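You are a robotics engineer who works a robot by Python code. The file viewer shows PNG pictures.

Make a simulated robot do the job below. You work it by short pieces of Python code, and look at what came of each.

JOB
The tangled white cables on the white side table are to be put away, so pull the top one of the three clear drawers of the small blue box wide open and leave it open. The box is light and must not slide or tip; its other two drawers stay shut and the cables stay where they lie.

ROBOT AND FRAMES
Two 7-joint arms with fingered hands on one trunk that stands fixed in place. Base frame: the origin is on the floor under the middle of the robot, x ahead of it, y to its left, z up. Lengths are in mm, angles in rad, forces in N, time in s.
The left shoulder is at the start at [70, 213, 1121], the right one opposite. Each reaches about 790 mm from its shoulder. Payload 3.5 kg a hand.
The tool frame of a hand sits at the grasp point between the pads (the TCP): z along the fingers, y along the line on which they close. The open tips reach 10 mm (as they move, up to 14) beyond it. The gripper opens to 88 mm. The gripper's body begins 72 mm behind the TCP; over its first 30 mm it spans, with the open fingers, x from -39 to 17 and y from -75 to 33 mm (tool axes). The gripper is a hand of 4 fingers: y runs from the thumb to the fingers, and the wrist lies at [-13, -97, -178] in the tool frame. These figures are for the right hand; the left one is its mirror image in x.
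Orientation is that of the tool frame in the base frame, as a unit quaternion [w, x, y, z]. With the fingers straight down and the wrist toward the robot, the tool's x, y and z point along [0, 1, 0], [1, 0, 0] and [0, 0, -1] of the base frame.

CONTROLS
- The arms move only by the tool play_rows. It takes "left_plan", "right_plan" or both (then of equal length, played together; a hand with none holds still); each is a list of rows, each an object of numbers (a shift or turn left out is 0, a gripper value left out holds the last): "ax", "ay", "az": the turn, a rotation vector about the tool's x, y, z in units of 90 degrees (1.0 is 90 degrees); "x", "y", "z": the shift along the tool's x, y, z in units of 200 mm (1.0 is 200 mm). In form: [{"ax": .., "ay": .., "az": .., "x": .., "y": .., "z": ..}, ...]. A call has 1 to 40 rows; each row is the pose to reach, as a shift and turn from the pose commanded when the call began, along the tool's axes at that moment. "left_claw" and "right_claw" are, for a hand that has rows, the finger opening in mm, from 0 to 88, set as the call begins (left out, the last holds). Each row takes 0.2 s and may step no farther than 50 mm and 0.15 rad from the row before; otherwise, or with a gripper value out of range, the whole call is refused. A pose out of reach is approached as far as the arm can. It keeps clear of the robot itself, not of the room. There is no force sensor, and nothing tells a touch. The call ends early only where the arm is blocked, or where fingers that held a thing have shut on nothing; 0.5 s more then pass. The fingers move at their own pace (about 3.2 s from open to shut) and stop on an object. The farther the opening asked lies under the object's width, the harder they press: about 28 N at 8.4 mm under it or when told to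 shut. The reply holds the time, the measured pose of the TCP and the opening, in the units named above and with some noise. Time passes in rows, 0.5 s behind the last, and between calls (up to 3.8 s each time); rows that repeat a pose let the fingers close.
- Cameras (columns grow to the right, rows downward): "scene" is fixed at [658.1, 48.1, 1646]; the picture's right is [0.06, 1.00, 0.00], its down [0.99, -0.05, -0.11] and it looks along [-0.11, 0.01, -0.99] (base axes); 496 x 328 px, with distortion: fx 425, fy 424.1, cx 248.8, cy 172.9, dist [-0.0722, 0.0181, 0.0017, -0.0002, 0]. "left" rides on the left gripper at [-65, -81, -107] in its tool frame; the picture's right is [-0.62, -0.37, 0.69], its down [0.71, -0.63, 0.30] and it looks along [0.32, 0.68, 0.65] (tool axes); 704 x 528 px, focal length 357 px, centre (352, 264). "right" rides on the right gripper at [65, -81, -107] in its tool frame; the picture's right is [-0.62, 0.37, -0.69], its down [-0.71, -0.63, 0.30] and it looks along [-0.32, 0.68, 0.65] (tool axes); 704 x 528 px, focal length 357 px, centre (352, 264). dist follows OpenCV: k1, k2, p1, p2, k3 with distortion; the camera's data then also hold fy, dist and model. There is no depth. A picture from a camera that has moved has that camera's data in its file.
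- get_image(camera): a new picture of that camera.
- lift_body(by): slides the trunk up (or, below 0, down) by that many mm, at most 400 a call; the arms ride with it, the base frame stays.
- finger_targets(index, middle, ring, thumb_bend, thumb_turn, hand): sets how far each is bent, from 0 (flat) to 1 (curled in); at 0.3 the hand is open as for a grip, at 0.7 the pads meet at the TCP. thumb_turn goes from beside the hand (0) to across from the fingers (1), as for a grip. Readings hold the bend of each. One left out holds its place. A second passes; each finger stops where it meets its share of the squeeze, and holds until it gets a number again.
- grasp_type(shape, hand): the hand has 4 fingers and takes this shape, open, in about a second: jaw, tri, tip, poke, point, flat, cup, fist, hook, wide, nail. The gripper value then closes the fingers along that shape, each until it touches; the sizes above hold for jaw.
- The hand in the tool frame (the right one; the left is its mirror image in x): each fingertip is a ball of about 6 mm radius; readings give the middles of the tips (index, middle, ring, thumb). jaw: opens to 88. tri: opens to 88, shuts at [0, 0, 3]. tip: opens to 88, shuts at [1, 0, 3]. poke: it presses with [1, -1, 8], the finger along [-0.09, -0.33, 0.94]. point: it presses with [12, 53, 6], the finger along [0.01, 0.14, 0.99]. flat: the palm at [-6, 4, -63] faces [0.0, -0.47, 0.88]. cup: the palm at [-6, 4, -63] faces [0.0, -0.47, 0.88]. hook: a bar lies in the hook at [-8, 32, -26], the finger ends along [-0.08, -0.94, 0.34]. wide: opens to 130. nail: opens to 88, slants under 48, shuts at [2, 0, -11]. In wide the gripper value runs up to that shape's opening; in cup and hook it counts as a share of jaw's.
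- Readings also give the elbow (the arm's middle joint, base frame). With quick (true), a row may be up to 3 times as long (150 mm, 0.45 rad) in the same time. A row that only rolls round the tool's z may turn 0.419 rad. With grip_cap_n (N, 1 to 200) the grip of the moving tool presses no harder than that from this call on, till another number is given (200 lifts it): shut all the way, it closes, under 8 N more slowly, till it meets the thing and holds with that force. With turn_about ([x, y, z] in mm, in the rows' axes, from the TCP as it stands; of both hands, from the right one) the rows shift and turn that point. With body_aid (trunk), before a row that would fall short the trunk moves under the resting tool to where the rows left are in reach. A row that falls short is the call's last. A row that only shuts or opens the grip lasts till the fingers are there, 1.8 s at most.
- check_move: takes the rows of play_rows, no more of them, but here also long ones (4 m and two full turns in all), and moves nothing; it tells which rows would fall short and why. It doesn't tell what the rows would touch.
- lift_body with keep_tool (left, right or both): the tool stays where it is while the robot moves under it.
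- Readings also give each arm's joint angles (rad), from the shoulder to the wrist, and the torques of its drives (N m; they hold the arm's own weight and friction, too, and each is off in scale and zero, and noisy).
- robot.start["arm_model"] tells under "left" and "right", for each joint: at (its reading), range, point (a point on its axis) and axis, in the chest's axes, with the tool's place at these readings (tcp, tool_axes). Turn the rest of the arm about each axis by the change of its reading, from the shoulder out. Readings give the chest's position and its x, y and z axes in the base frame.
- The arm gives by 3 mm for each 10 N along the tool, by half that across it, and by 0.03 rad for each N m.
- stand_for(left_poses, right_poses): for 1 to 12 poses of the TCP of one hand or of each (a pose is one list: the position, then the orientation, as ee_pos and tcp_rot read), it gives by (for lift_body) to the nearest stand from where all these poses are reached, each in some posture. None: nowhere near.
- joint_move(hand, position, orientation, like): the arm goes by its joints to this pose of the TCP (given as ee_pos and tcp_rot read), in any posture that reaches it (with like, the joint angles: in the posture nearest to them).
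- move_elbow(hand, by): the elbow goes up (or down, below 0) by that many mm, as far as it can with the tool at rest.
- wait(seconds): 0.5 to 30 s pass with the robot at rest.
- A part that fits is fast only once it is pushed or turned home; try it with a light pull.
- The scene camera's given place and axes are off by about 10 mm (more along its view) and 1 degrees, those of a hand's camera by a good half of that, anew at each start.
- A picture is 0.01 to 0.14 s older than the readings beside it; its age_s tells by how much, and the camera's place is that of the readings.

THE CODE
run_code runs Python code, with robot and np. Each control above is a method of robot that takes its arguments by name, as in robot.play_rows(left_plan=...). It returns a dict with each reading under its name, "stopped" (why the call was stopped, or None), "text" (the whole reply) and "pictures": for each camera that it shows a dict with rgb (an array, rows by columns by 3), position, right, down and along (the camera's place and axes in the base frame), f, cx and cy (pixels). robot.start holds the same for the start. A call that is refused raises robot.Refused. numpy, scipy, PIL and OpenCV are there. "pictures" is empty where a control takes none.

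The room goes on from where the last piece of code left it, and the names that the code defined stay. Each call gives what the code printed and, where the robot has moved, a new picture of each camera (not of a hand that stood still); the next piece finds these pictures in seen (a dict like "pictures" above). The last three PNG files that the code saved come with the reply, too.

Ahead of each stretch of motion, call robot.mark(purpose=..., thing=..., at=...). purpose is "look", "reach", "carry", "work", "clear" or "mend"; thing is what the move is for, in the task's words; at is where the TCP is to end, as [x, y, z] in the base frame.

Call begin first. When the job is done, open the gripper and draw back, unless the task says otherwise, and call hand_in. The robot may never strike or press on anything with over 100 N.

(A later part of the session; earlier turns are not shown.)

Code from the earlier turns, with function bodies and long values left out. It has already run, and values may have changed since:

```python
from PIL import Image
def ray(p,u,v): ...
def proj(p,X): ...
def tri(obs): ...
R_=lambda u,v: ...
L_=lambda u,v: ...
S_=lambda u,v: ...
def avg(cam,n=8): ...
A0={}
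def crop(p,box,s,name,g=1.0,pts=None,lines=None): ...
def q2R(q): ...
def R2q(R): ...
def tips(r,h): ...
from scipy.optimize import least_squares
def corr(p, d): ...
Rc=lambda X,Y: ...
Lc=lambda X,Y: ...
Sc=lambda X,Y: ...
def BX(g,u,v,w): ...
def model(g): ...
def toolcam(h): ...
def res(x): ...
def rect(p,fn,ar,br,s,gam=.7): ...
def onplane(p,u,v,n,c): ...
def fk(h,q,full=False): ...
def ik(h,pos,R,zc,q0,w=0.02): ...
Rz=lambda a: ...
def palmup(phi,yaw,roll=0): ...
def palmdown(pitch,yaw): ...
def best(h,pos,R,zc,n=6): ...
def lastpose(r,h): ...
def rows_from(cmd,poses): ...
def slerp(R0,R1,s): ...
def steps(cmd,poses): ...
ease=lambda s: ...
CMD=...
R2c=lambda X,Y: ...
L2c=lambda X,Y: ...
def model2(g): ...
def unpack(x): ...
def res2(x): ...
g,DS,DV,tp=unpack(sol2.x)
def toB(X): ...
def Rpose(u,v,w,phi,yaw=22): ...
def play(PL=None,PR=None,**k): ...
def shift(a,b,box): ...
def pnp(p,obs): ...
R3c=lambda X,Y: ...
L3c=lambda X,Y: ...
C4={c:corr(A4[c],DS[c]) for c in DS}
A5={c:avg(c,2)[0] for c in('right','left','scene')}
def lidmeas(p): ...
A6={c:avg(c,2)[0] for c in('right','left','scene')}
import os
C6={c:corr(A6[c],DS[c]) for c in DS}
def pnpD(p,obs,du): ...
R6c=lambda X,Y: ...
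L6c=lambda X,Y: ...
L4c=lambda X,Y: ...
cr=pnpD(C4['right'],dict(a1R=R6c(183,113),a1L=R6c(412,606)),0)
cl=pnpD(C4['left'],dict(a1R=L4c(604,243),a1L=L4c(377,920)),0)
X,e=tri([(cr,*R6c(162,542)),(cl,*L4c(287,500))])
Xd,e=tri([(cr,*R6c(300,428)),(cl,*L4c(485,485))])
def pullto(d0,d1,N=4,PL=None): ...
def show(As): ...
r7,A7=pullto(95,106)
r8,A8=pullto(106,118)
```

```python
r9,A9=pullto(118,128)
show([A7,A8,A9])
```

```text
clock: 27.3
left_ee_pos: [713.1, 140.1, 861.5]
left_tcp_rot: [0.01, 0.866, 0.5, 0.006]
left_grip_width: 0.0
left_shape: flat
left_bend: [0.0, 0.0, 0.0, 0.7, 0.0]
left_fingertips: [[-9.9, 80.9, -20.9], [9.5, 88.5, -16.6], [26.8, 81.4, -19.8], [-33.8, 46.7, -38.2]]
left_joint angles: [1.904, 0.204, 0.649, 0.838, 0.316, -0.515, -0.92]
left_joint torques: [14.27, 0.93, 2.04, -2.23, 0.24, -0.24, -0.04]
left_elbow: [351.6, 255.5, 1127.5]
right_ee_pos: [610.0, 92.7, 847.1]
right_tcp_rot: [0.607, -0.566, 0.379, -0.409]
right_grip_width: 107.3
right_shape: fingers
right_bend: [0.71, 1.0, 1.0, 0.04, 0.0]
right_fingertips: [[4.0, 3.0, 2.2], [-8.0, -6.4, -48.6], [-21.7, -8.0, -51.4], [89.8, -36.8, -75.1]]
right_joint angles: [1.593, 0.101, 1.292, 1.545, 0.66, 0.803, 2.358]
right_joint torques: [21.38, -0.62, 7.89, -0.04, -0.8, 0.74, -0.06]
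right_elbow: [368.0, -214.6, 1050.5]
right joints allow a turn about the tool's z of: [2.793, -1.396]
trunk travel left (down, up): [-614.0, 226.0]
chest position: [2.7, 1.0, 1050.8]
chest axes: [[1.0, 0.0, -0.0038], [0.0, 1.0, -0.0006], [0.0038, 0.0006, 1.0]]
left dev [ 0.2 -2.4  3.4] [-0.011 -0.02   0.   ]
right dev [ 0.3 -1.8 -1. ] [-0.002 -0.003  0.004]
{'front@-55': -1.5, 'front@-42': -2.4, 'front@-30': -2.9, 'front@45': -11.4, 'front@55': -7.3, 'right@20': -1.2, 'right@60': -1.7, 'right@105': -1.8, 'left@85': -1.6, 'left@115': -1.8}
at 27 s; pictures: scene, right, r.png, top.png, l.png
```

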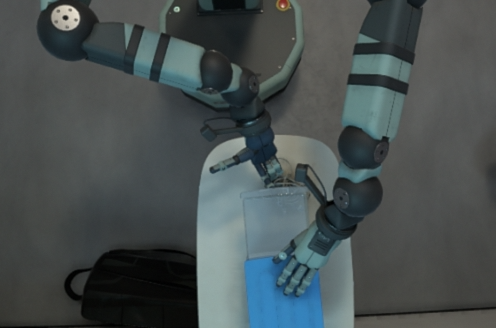

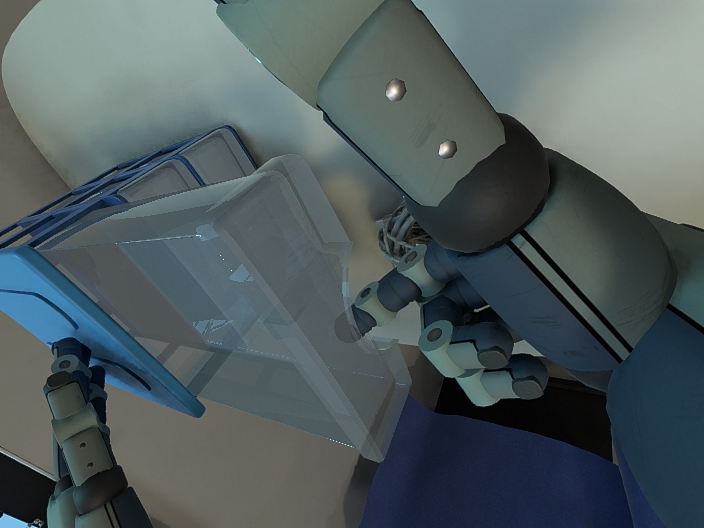

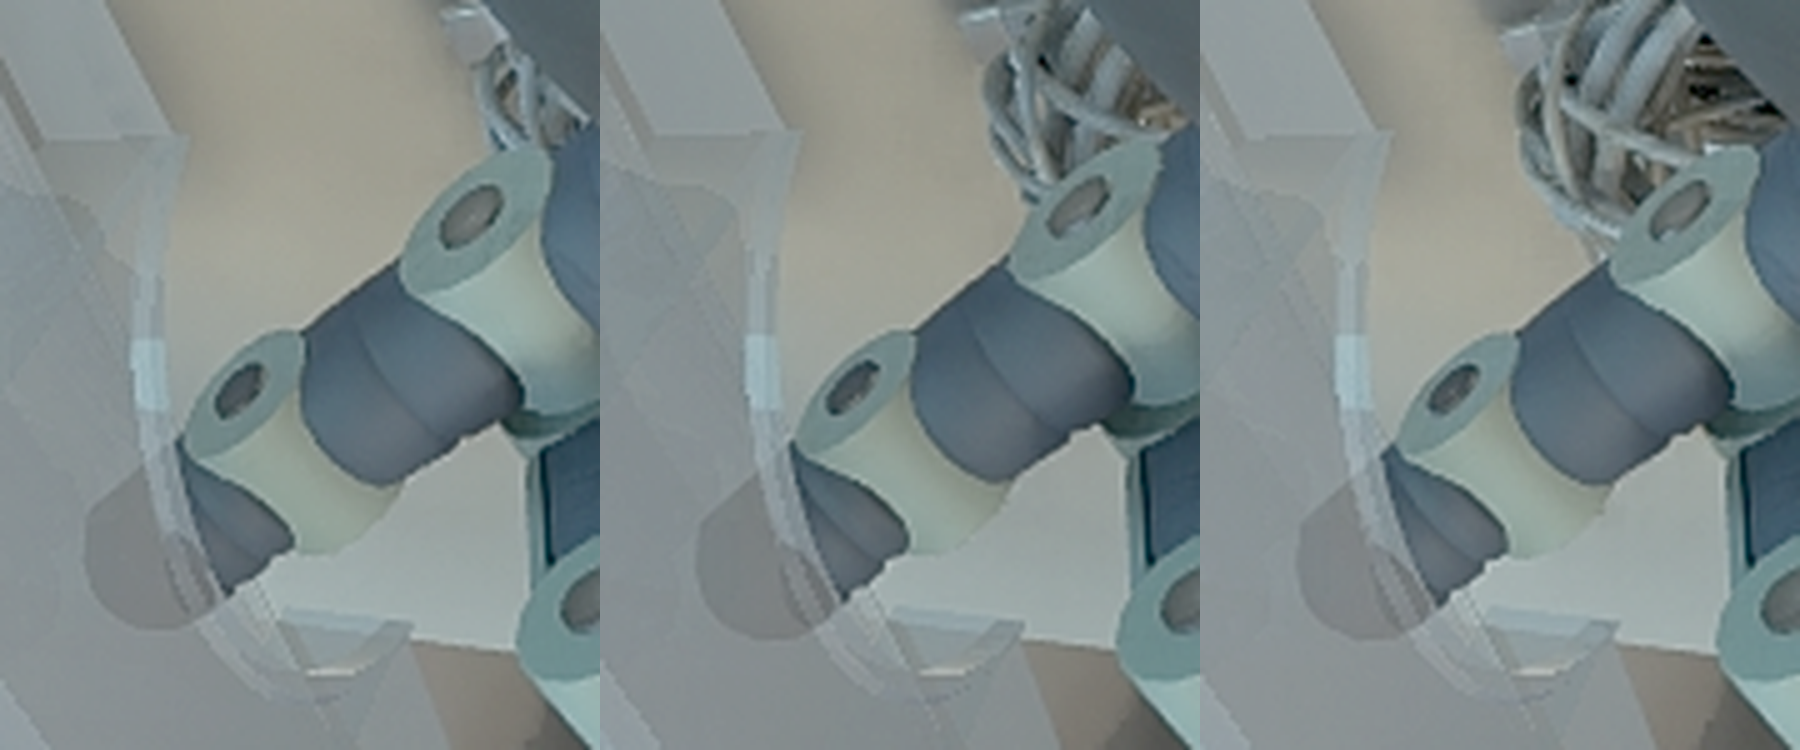

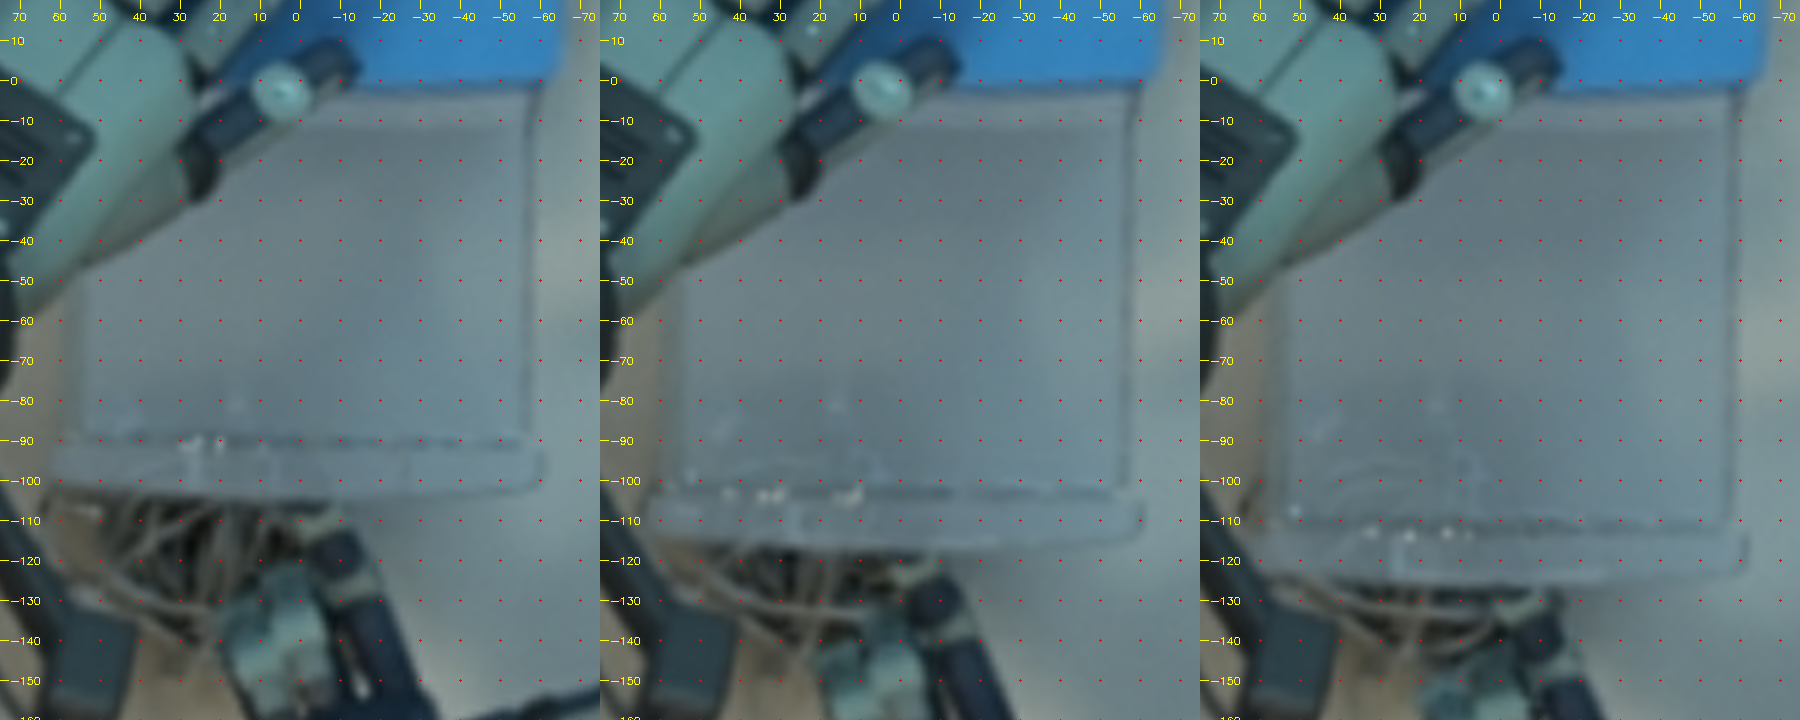

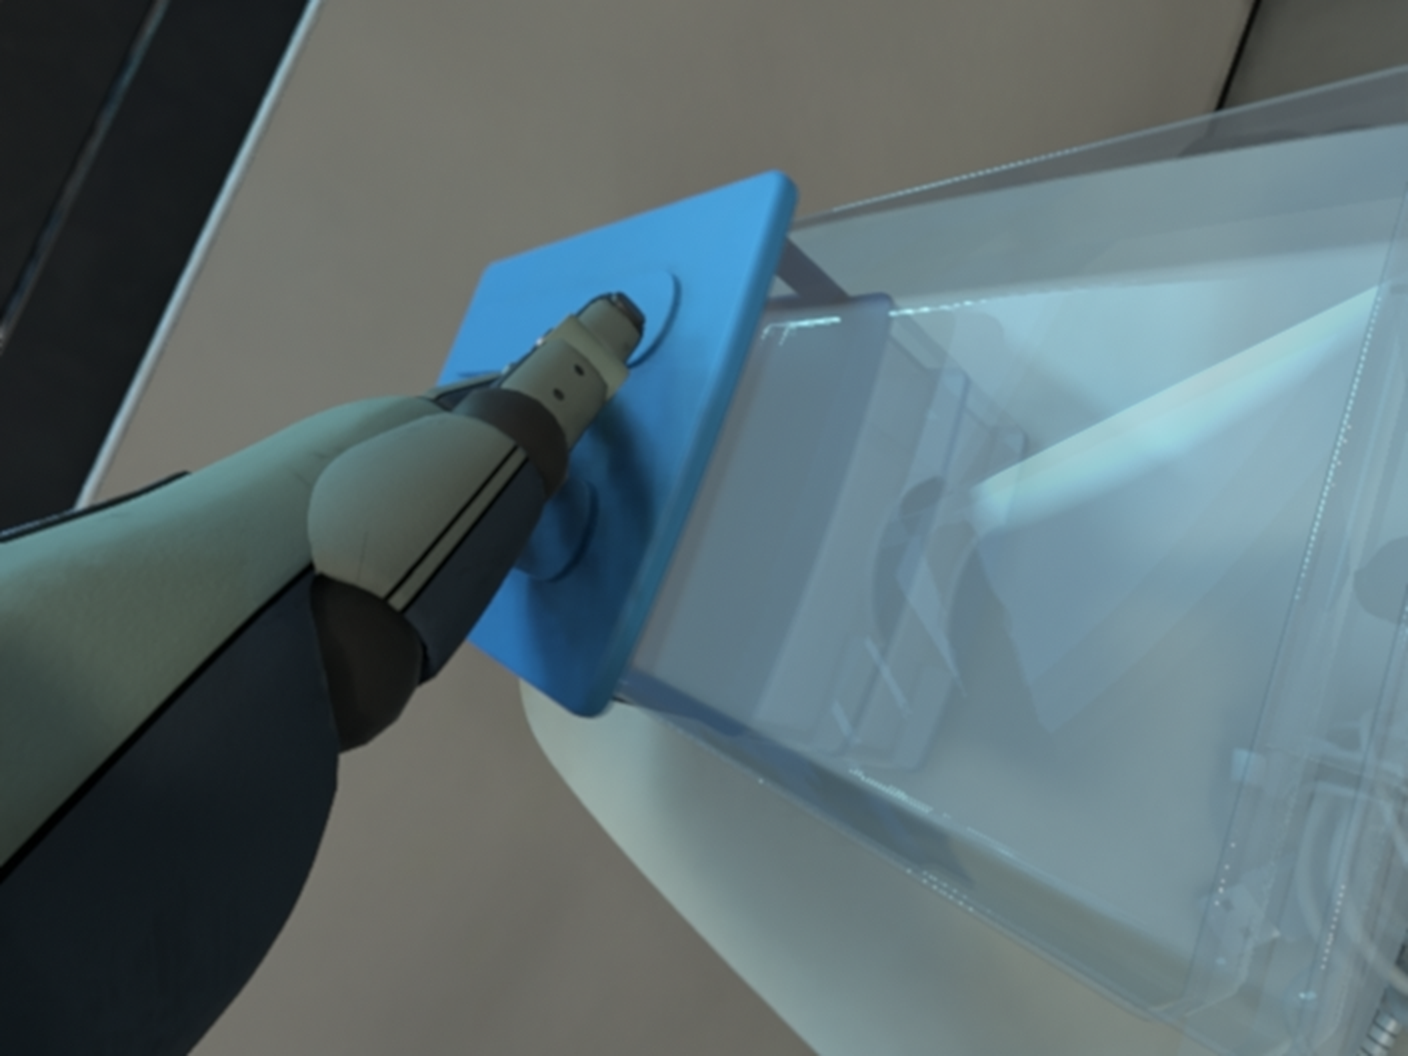

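```python
u0=5.8-128
way=[(0.3,.6,106,86.5),(0.5,.6,103.5,87.5),(0,.5,100.5,89),(-2,.3,99,90.5),(-6,0,98.5,91.5),(-12,-1,98.5,92),(-20,-3,99.5,92),(-30,-9,104,92),(-41,-19,113,92),(-51,-31,124,92),(-58,-42,133,92),(-62,-48,138,92)]
PR=[Rpose(u0+a,v,w,ph) for a,v,w,ph in way]
robot.mark(purpose='clear',thing='top drawer of the blue box',at=[float(v) for v in PR[-1][0].round()])
print(robot.check_move(right_plan=rows_from(CMD['right'],PR))['text'])
r10=play(None,PR)
A10={c:avg(c,2)[0] for c in('right','left','scene')}
print(lidmeas(A10['scene']))
ims=[rect(corr(A['scene'],DS['scene']),lambda a,b:BX(g,b,a,0*a+131),(95,-95),(130,-200),3,1) for A in(A0,A9,A10)]
Image.fromarray(np.hstack(ims)).save('top.png')
```

```text
every row is in reach
right fingertips at the last pose, as now bent (base frame): [[553.0, 39.0, 876.0], [502.0, 32.0, 886.0], [494.0, 43.0, 888.0], [515.0, -69.0, 919.0]]
clock: 30.3
left_ee_pos: [712.7, 140.6, 861.7]
left_tcp_rot: [0.009, 0.866, 0.499, 0.005]
left_grip_width: 0.0
left_shape: flat
left_bend: [0.0, 0.0, 0.0, 0.7, 0.0]
left_fingertips: [[-9.9, 80.9, -20.9], [9.5, 88.5, -16.6], [26.8, 81.4, -19.8], [-33.8, 46.7, -38.2]]
left_joint angles: [1.899, 0.199, 0.644, 0.826, 0.316, -0.525, -0.922]
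left_joint torques: [14.79, 0.76, 2.18, -2.67, 0.02, -0.11, -0.03]
left_elbow: [354.9, 257.3, 1120.2]
right_ee_pos: [551.6, 42.5, 880.3]
right_tcp_rot: [-0.577, 0.594, -0.402, 0.391]
right_grip_width: 107.2
right_shape: fingers
right_bend: [0.71, 1.0, 1.0, 0.03, 0.0]
right_fingertips: [[5.1, 3.1, 2.2], [-8.0, -6.4, -48.6], [-21.7, -8.0, -51.4], [89.8, -36.8, -75.1]]
right_joint angles: [1.665, 0.25, 1.452, 1.883, 1.1, 0.782, 2.683]
right_joint torques: [17.76, 0.03, 6.9, -0.57, -0.33, 0.64, -0.03]
right_elbow: [362.5, -258.5, 1076.6]
right joints allow a turn about the tool's z of: [2.793, -0.698]
trunk travel left (down, up): [-614.0, 226.0]
chest position: [3.3, -0.2, 1050.7]
chest axes: [[1.0, 0.0001, -0.0029], [-0.0001, 1.0, -0.0004], [0.0029, 0.0004, 1.0]]
left dev [-0.2 -1.9  3.6] [-0.011 -0.018 -0.002]
right dev [ 1.2 -0.4  1.6] [ 0.002 -0.006 -0.004]
{'front@-55': -1.5, 'front@-42': -2.2, 'front@-30': -2.8, 'front@45': -12.0, 'front@55': -7.5, 'right@20': -1.3, 'right@60': -1.7, 'right@105': -1.8, 'left@85': -1.5, 'left@115': -1.8}
at 30 s; pictures: scene, right, top.png
```

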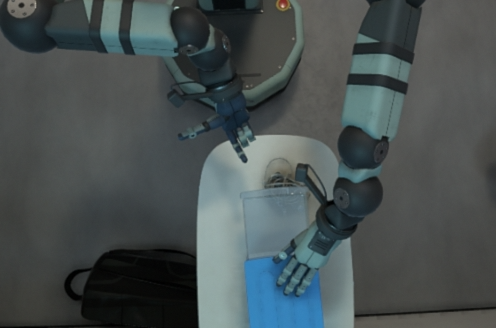

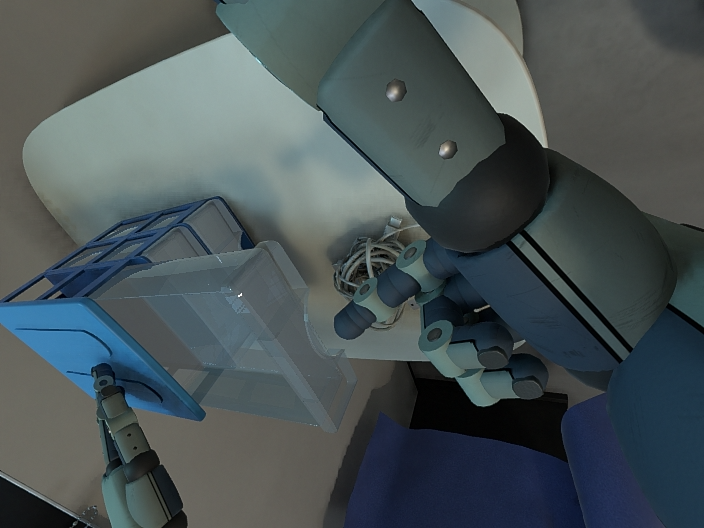

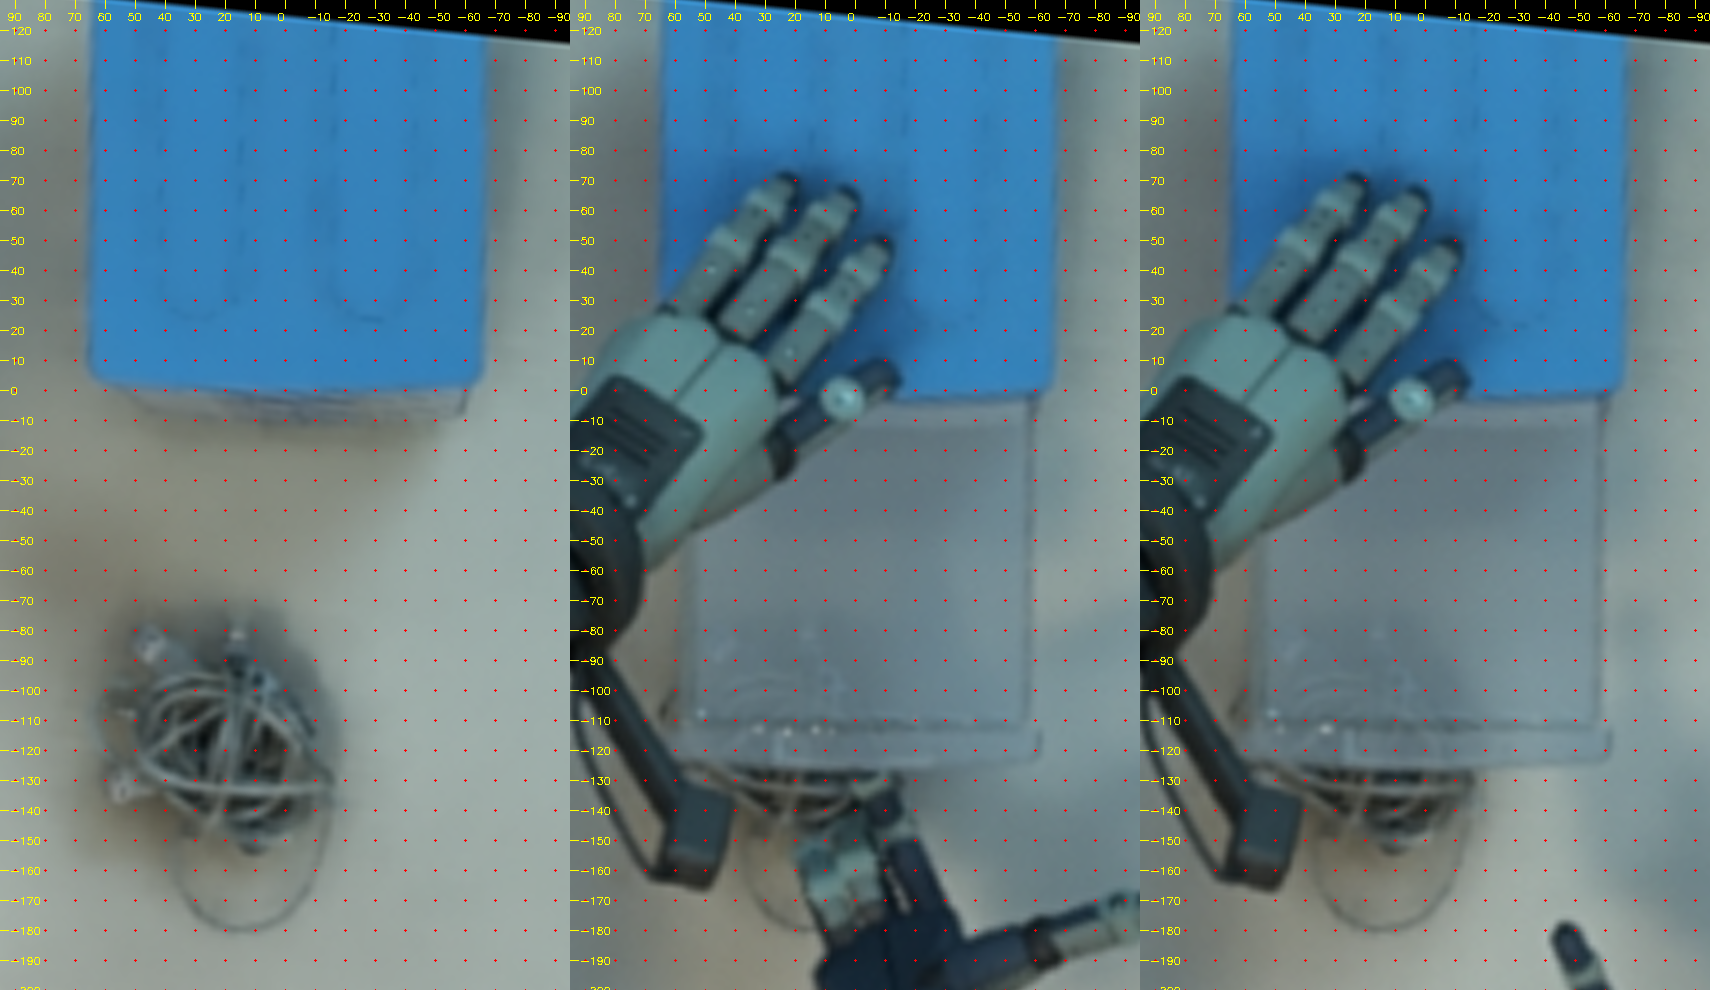

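```python
p0,R0=CMD['left']
PL=[(p0+np.array(d),R0) for d in[(.6,-.3,1.5),(1.3,-.7,4),(1.3,-.7,8),(1,-.5,15),(0,0,25)]]
a=PL[-1][0];c=a+[-5,5,65];e=np.array([575,245,975.])
M=13
for i in range(1,M+1):
    t=i/M;s=np.sin(t*np.pi/2)*0.6+0.4*ease(t)
    PL.append(((1-s)**2*a+2*s*(1-s)*c+s*s*e,palmdown(0,-30+15*s)))
p0,R0=CMD['right'];N=len(PL);e2=np.array([530,-75,915.])
PR=[(p0+(e2-p0)*ease(i/N),palmup(92,22,-20*ease(i/N))) for i in range(1,N+1)]
print(steps(CMD['left'],PL),steps(CMD['right'],PR))
c=robot.check_move(left_plan=rows_from(CMD['left'],PL),right_plan=rows_from(CMD['right'],PR));print(c['text'])
if 'every row is in reach' in c['text']:
    robot.mark(purpose='clear',thing='blue box',at=[float(v) for v in e])
    r11=play(PL,PR,right_claw=88)
    A11={c:avg(c,3)[0] for c in('right','left','scene')}
    print(lidmeas(A0['scene']));print(lidmeas(A11['scene']))
    ims=[rect(corr(A['scene'],DS['scene']),lambda a,b:BX(g,b,a,0*a+131),(95,-95),(130,-200),3,1) for A in(A0,A11)]
    Image.fromarray(np.hstack(ims)).save('top.png')
```

```text
(np.float64(23.090926838653697), 0.027409588709649504) (np.float64(10.859611821546675), 0.030307324403760213)
every row is in reach
left fingertips at the last pose, as now bent (base frame): [[650.0, 213.0, 996.0], [663.0, 230.0, 991.0], [661.0, 249.0, 995.0], [611.0, 199.0, 1014.0]]
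right fingertips at the last pose, as now bent (base frame): [[533.0, -80.0, 914.0], [480.0, -84.0, 919.0], [473.0, -73.0, 917.0], [487.0, -169.0, 984.0]]
clock: 34.4
left_ee_pos: [575.4, 245.3, 973.5]
left_tcp_rot: [0.0, 0.794, 0.607, -0.002]
left_grip_width: 0.0
left_shape: flat
left_bend: [0.0, 0.0, 0.0, 0.7, 0.0]
left_fingertips: [[-9.9, 80.9, -20.9], [9.5, 88.5, -16.6], [26.8, 81.4, -19.8], [-33.8, 46.7, -38.2]]
left_joint angles: [2.517, 0.674, 0.641, 1.672, 0.691, -0.271, -0.803]
left_joint torques: [12.22, -3.97, 5.32, -3.71, -0.6, 0.21, 0.0]
left_elbow: [228.5, 379.7, 1235.4]
right_ee_pos: [531.2, -75.3, 913.3]
right_tcp_rot: [-0.499, 0.654, -0.294, 0.487]
right_grip_width: 85.8
right_shape: jaw
right_bend: [0.31, 0.3, 0.3, 0.3, 0.97]
right_fingertips: [[5.1, 49.1, 2.0], [-9.5, 49.6, 2.3], [-22.8, 50.1, -0.6], [0.6, -49.9, 0.4]]
right_joint angles: [2.051, 0.374, 1.117, 2.222, 1.21, 0.742, 2.845]
right_joint torques: [15.75, 0.06, 5.51, -1.22, 0.24, 0.64, -0.01]
right_elbow: [330.6, -296.8, 1169.2]
left joints allow a turn about the tool's z of: [1.92, -1.92]
right joints allow a turn about the tool's z of: [2.269, -0.349]
trunk travel left (down, up): [-614.0, 226.0]
chest position: [3.6, -0.1, 1052.4]
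chest axes: [[1.0, 0.0, -0.0034], [0.0, 1.0, -0.0006], [0.0034, 0.0006, 1.0]]
left dev [ 0.4  0.3 -1.5] [-0.002  0.003 -0.004]
right dev [ 1.2 -0.3 -1.7] [ 0.    -0.005  0.003]
{'front@-55': 0.3, 'front@-42': -0.4, 'front@-30': -1.0, 'front@45': 0.6, 'front@55': 1.7, 'right@20': -0.7, 'right@60': -1.5, 'right@105': -1.6, 'left@85': -1.5, 'left@115': -1.4}
{'front@-55': -1.5, 'front@-42': -2.3, 'front@-30': -2.9, 'front@45': -1.4, 'front@55': -0.6, 'right@20': -1.3, 'right@60': -1.7, 'right@105': -1.8, 'left@85': -1.6, 'left@115': -1.7}
at 34 s; pictures: scene, right, left, top.png
```

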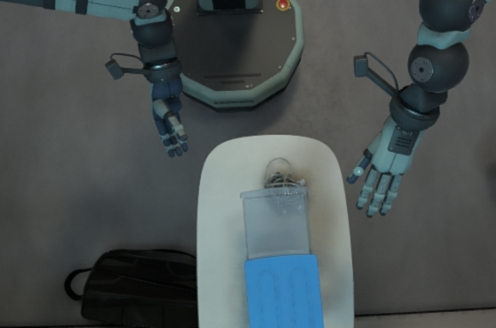

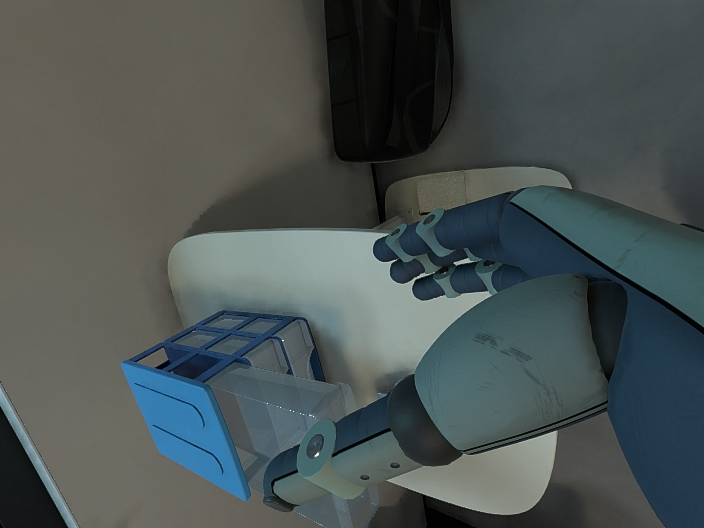

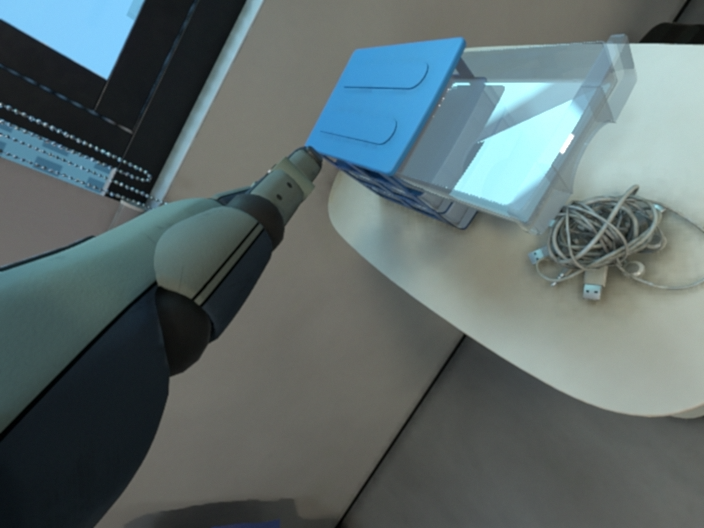

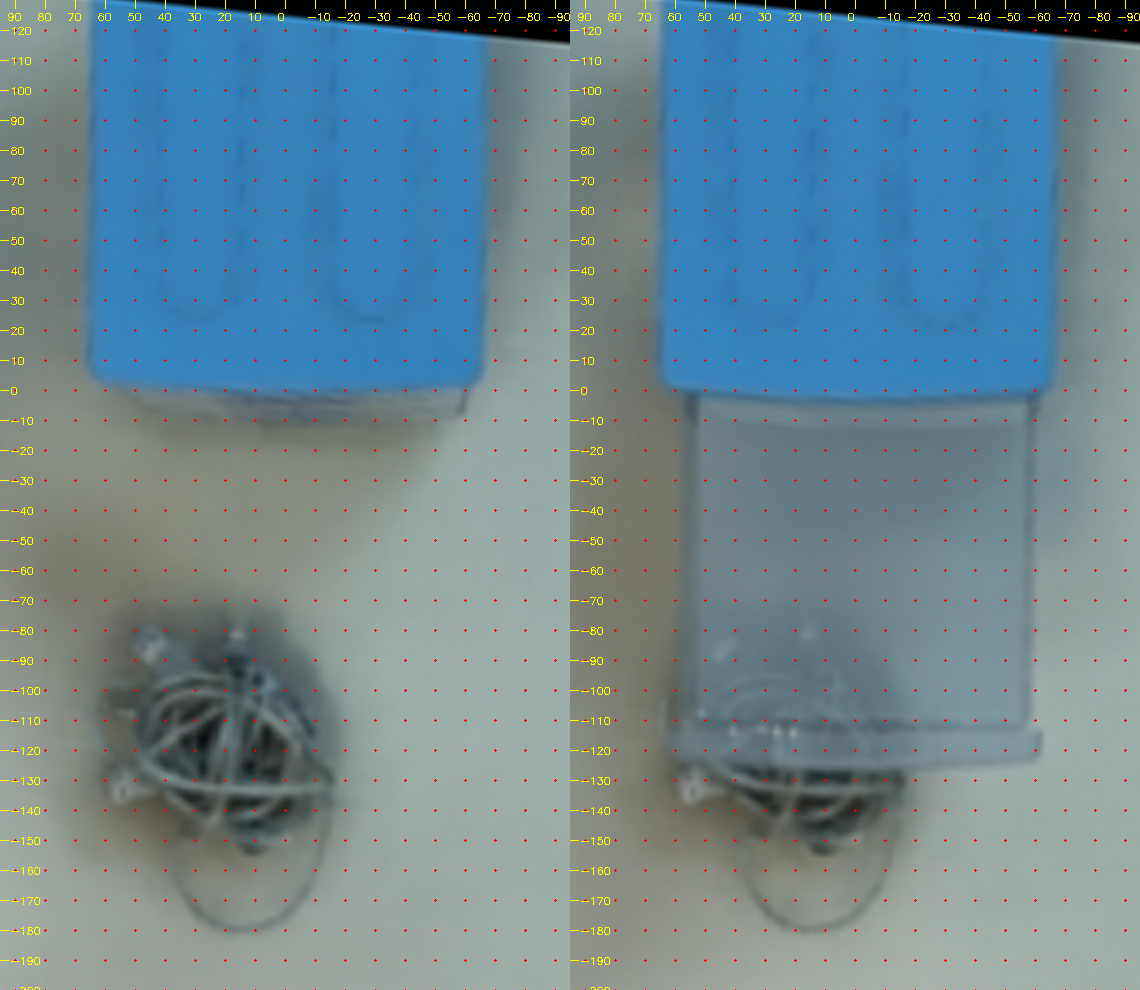

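```python
crop(A11['right'],(110,295,390,510),5,'r.png',.6)
crop(A10['right'],(60,180,300,330),5,'r2.png',.6)
```

```text
at 34 s; pictures: r.png, r2.png
```

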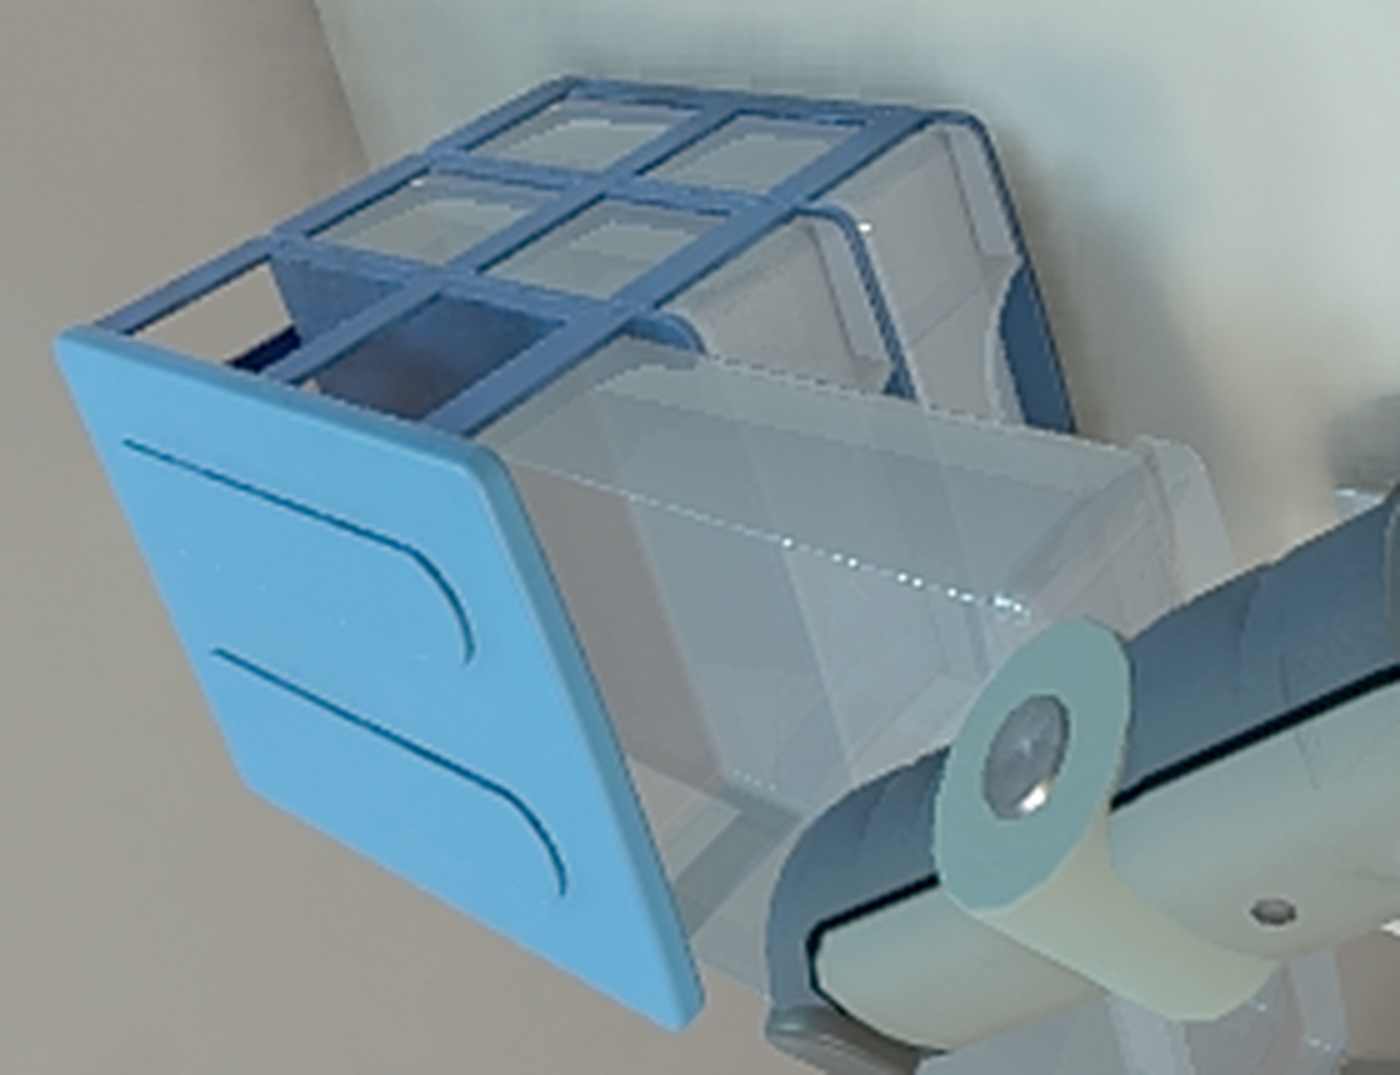

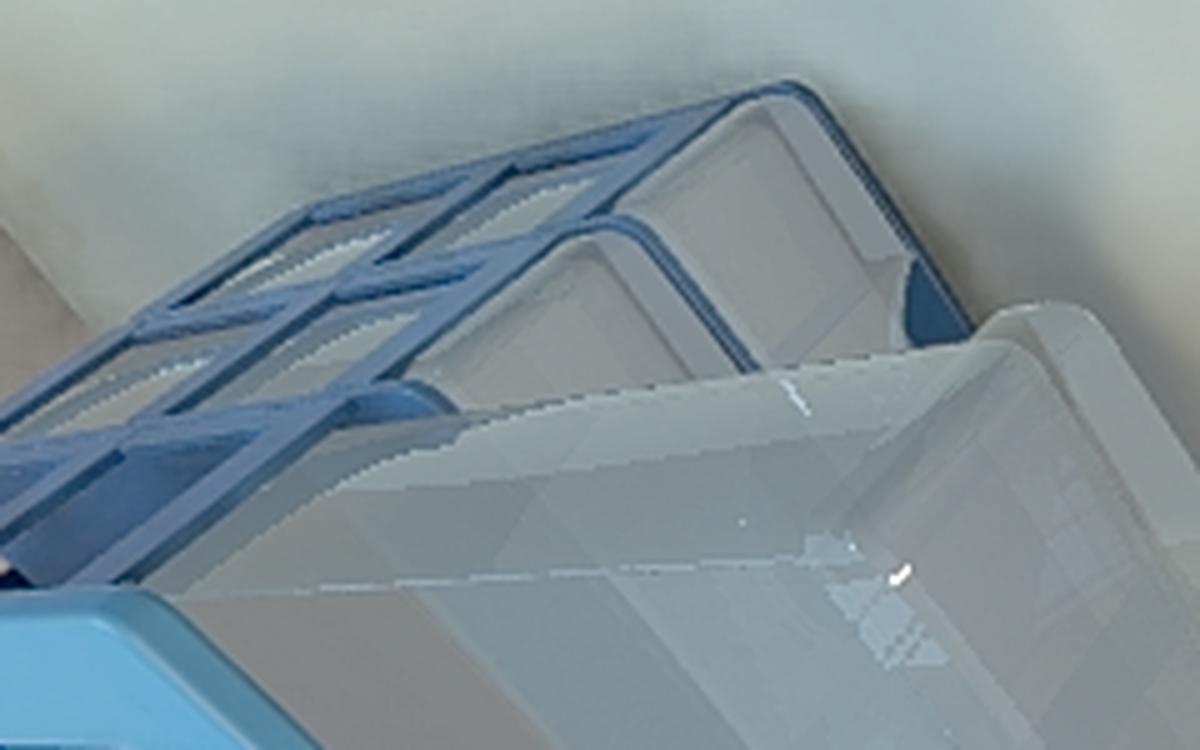

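Request:
hand_in()

```text
Handed in.
```

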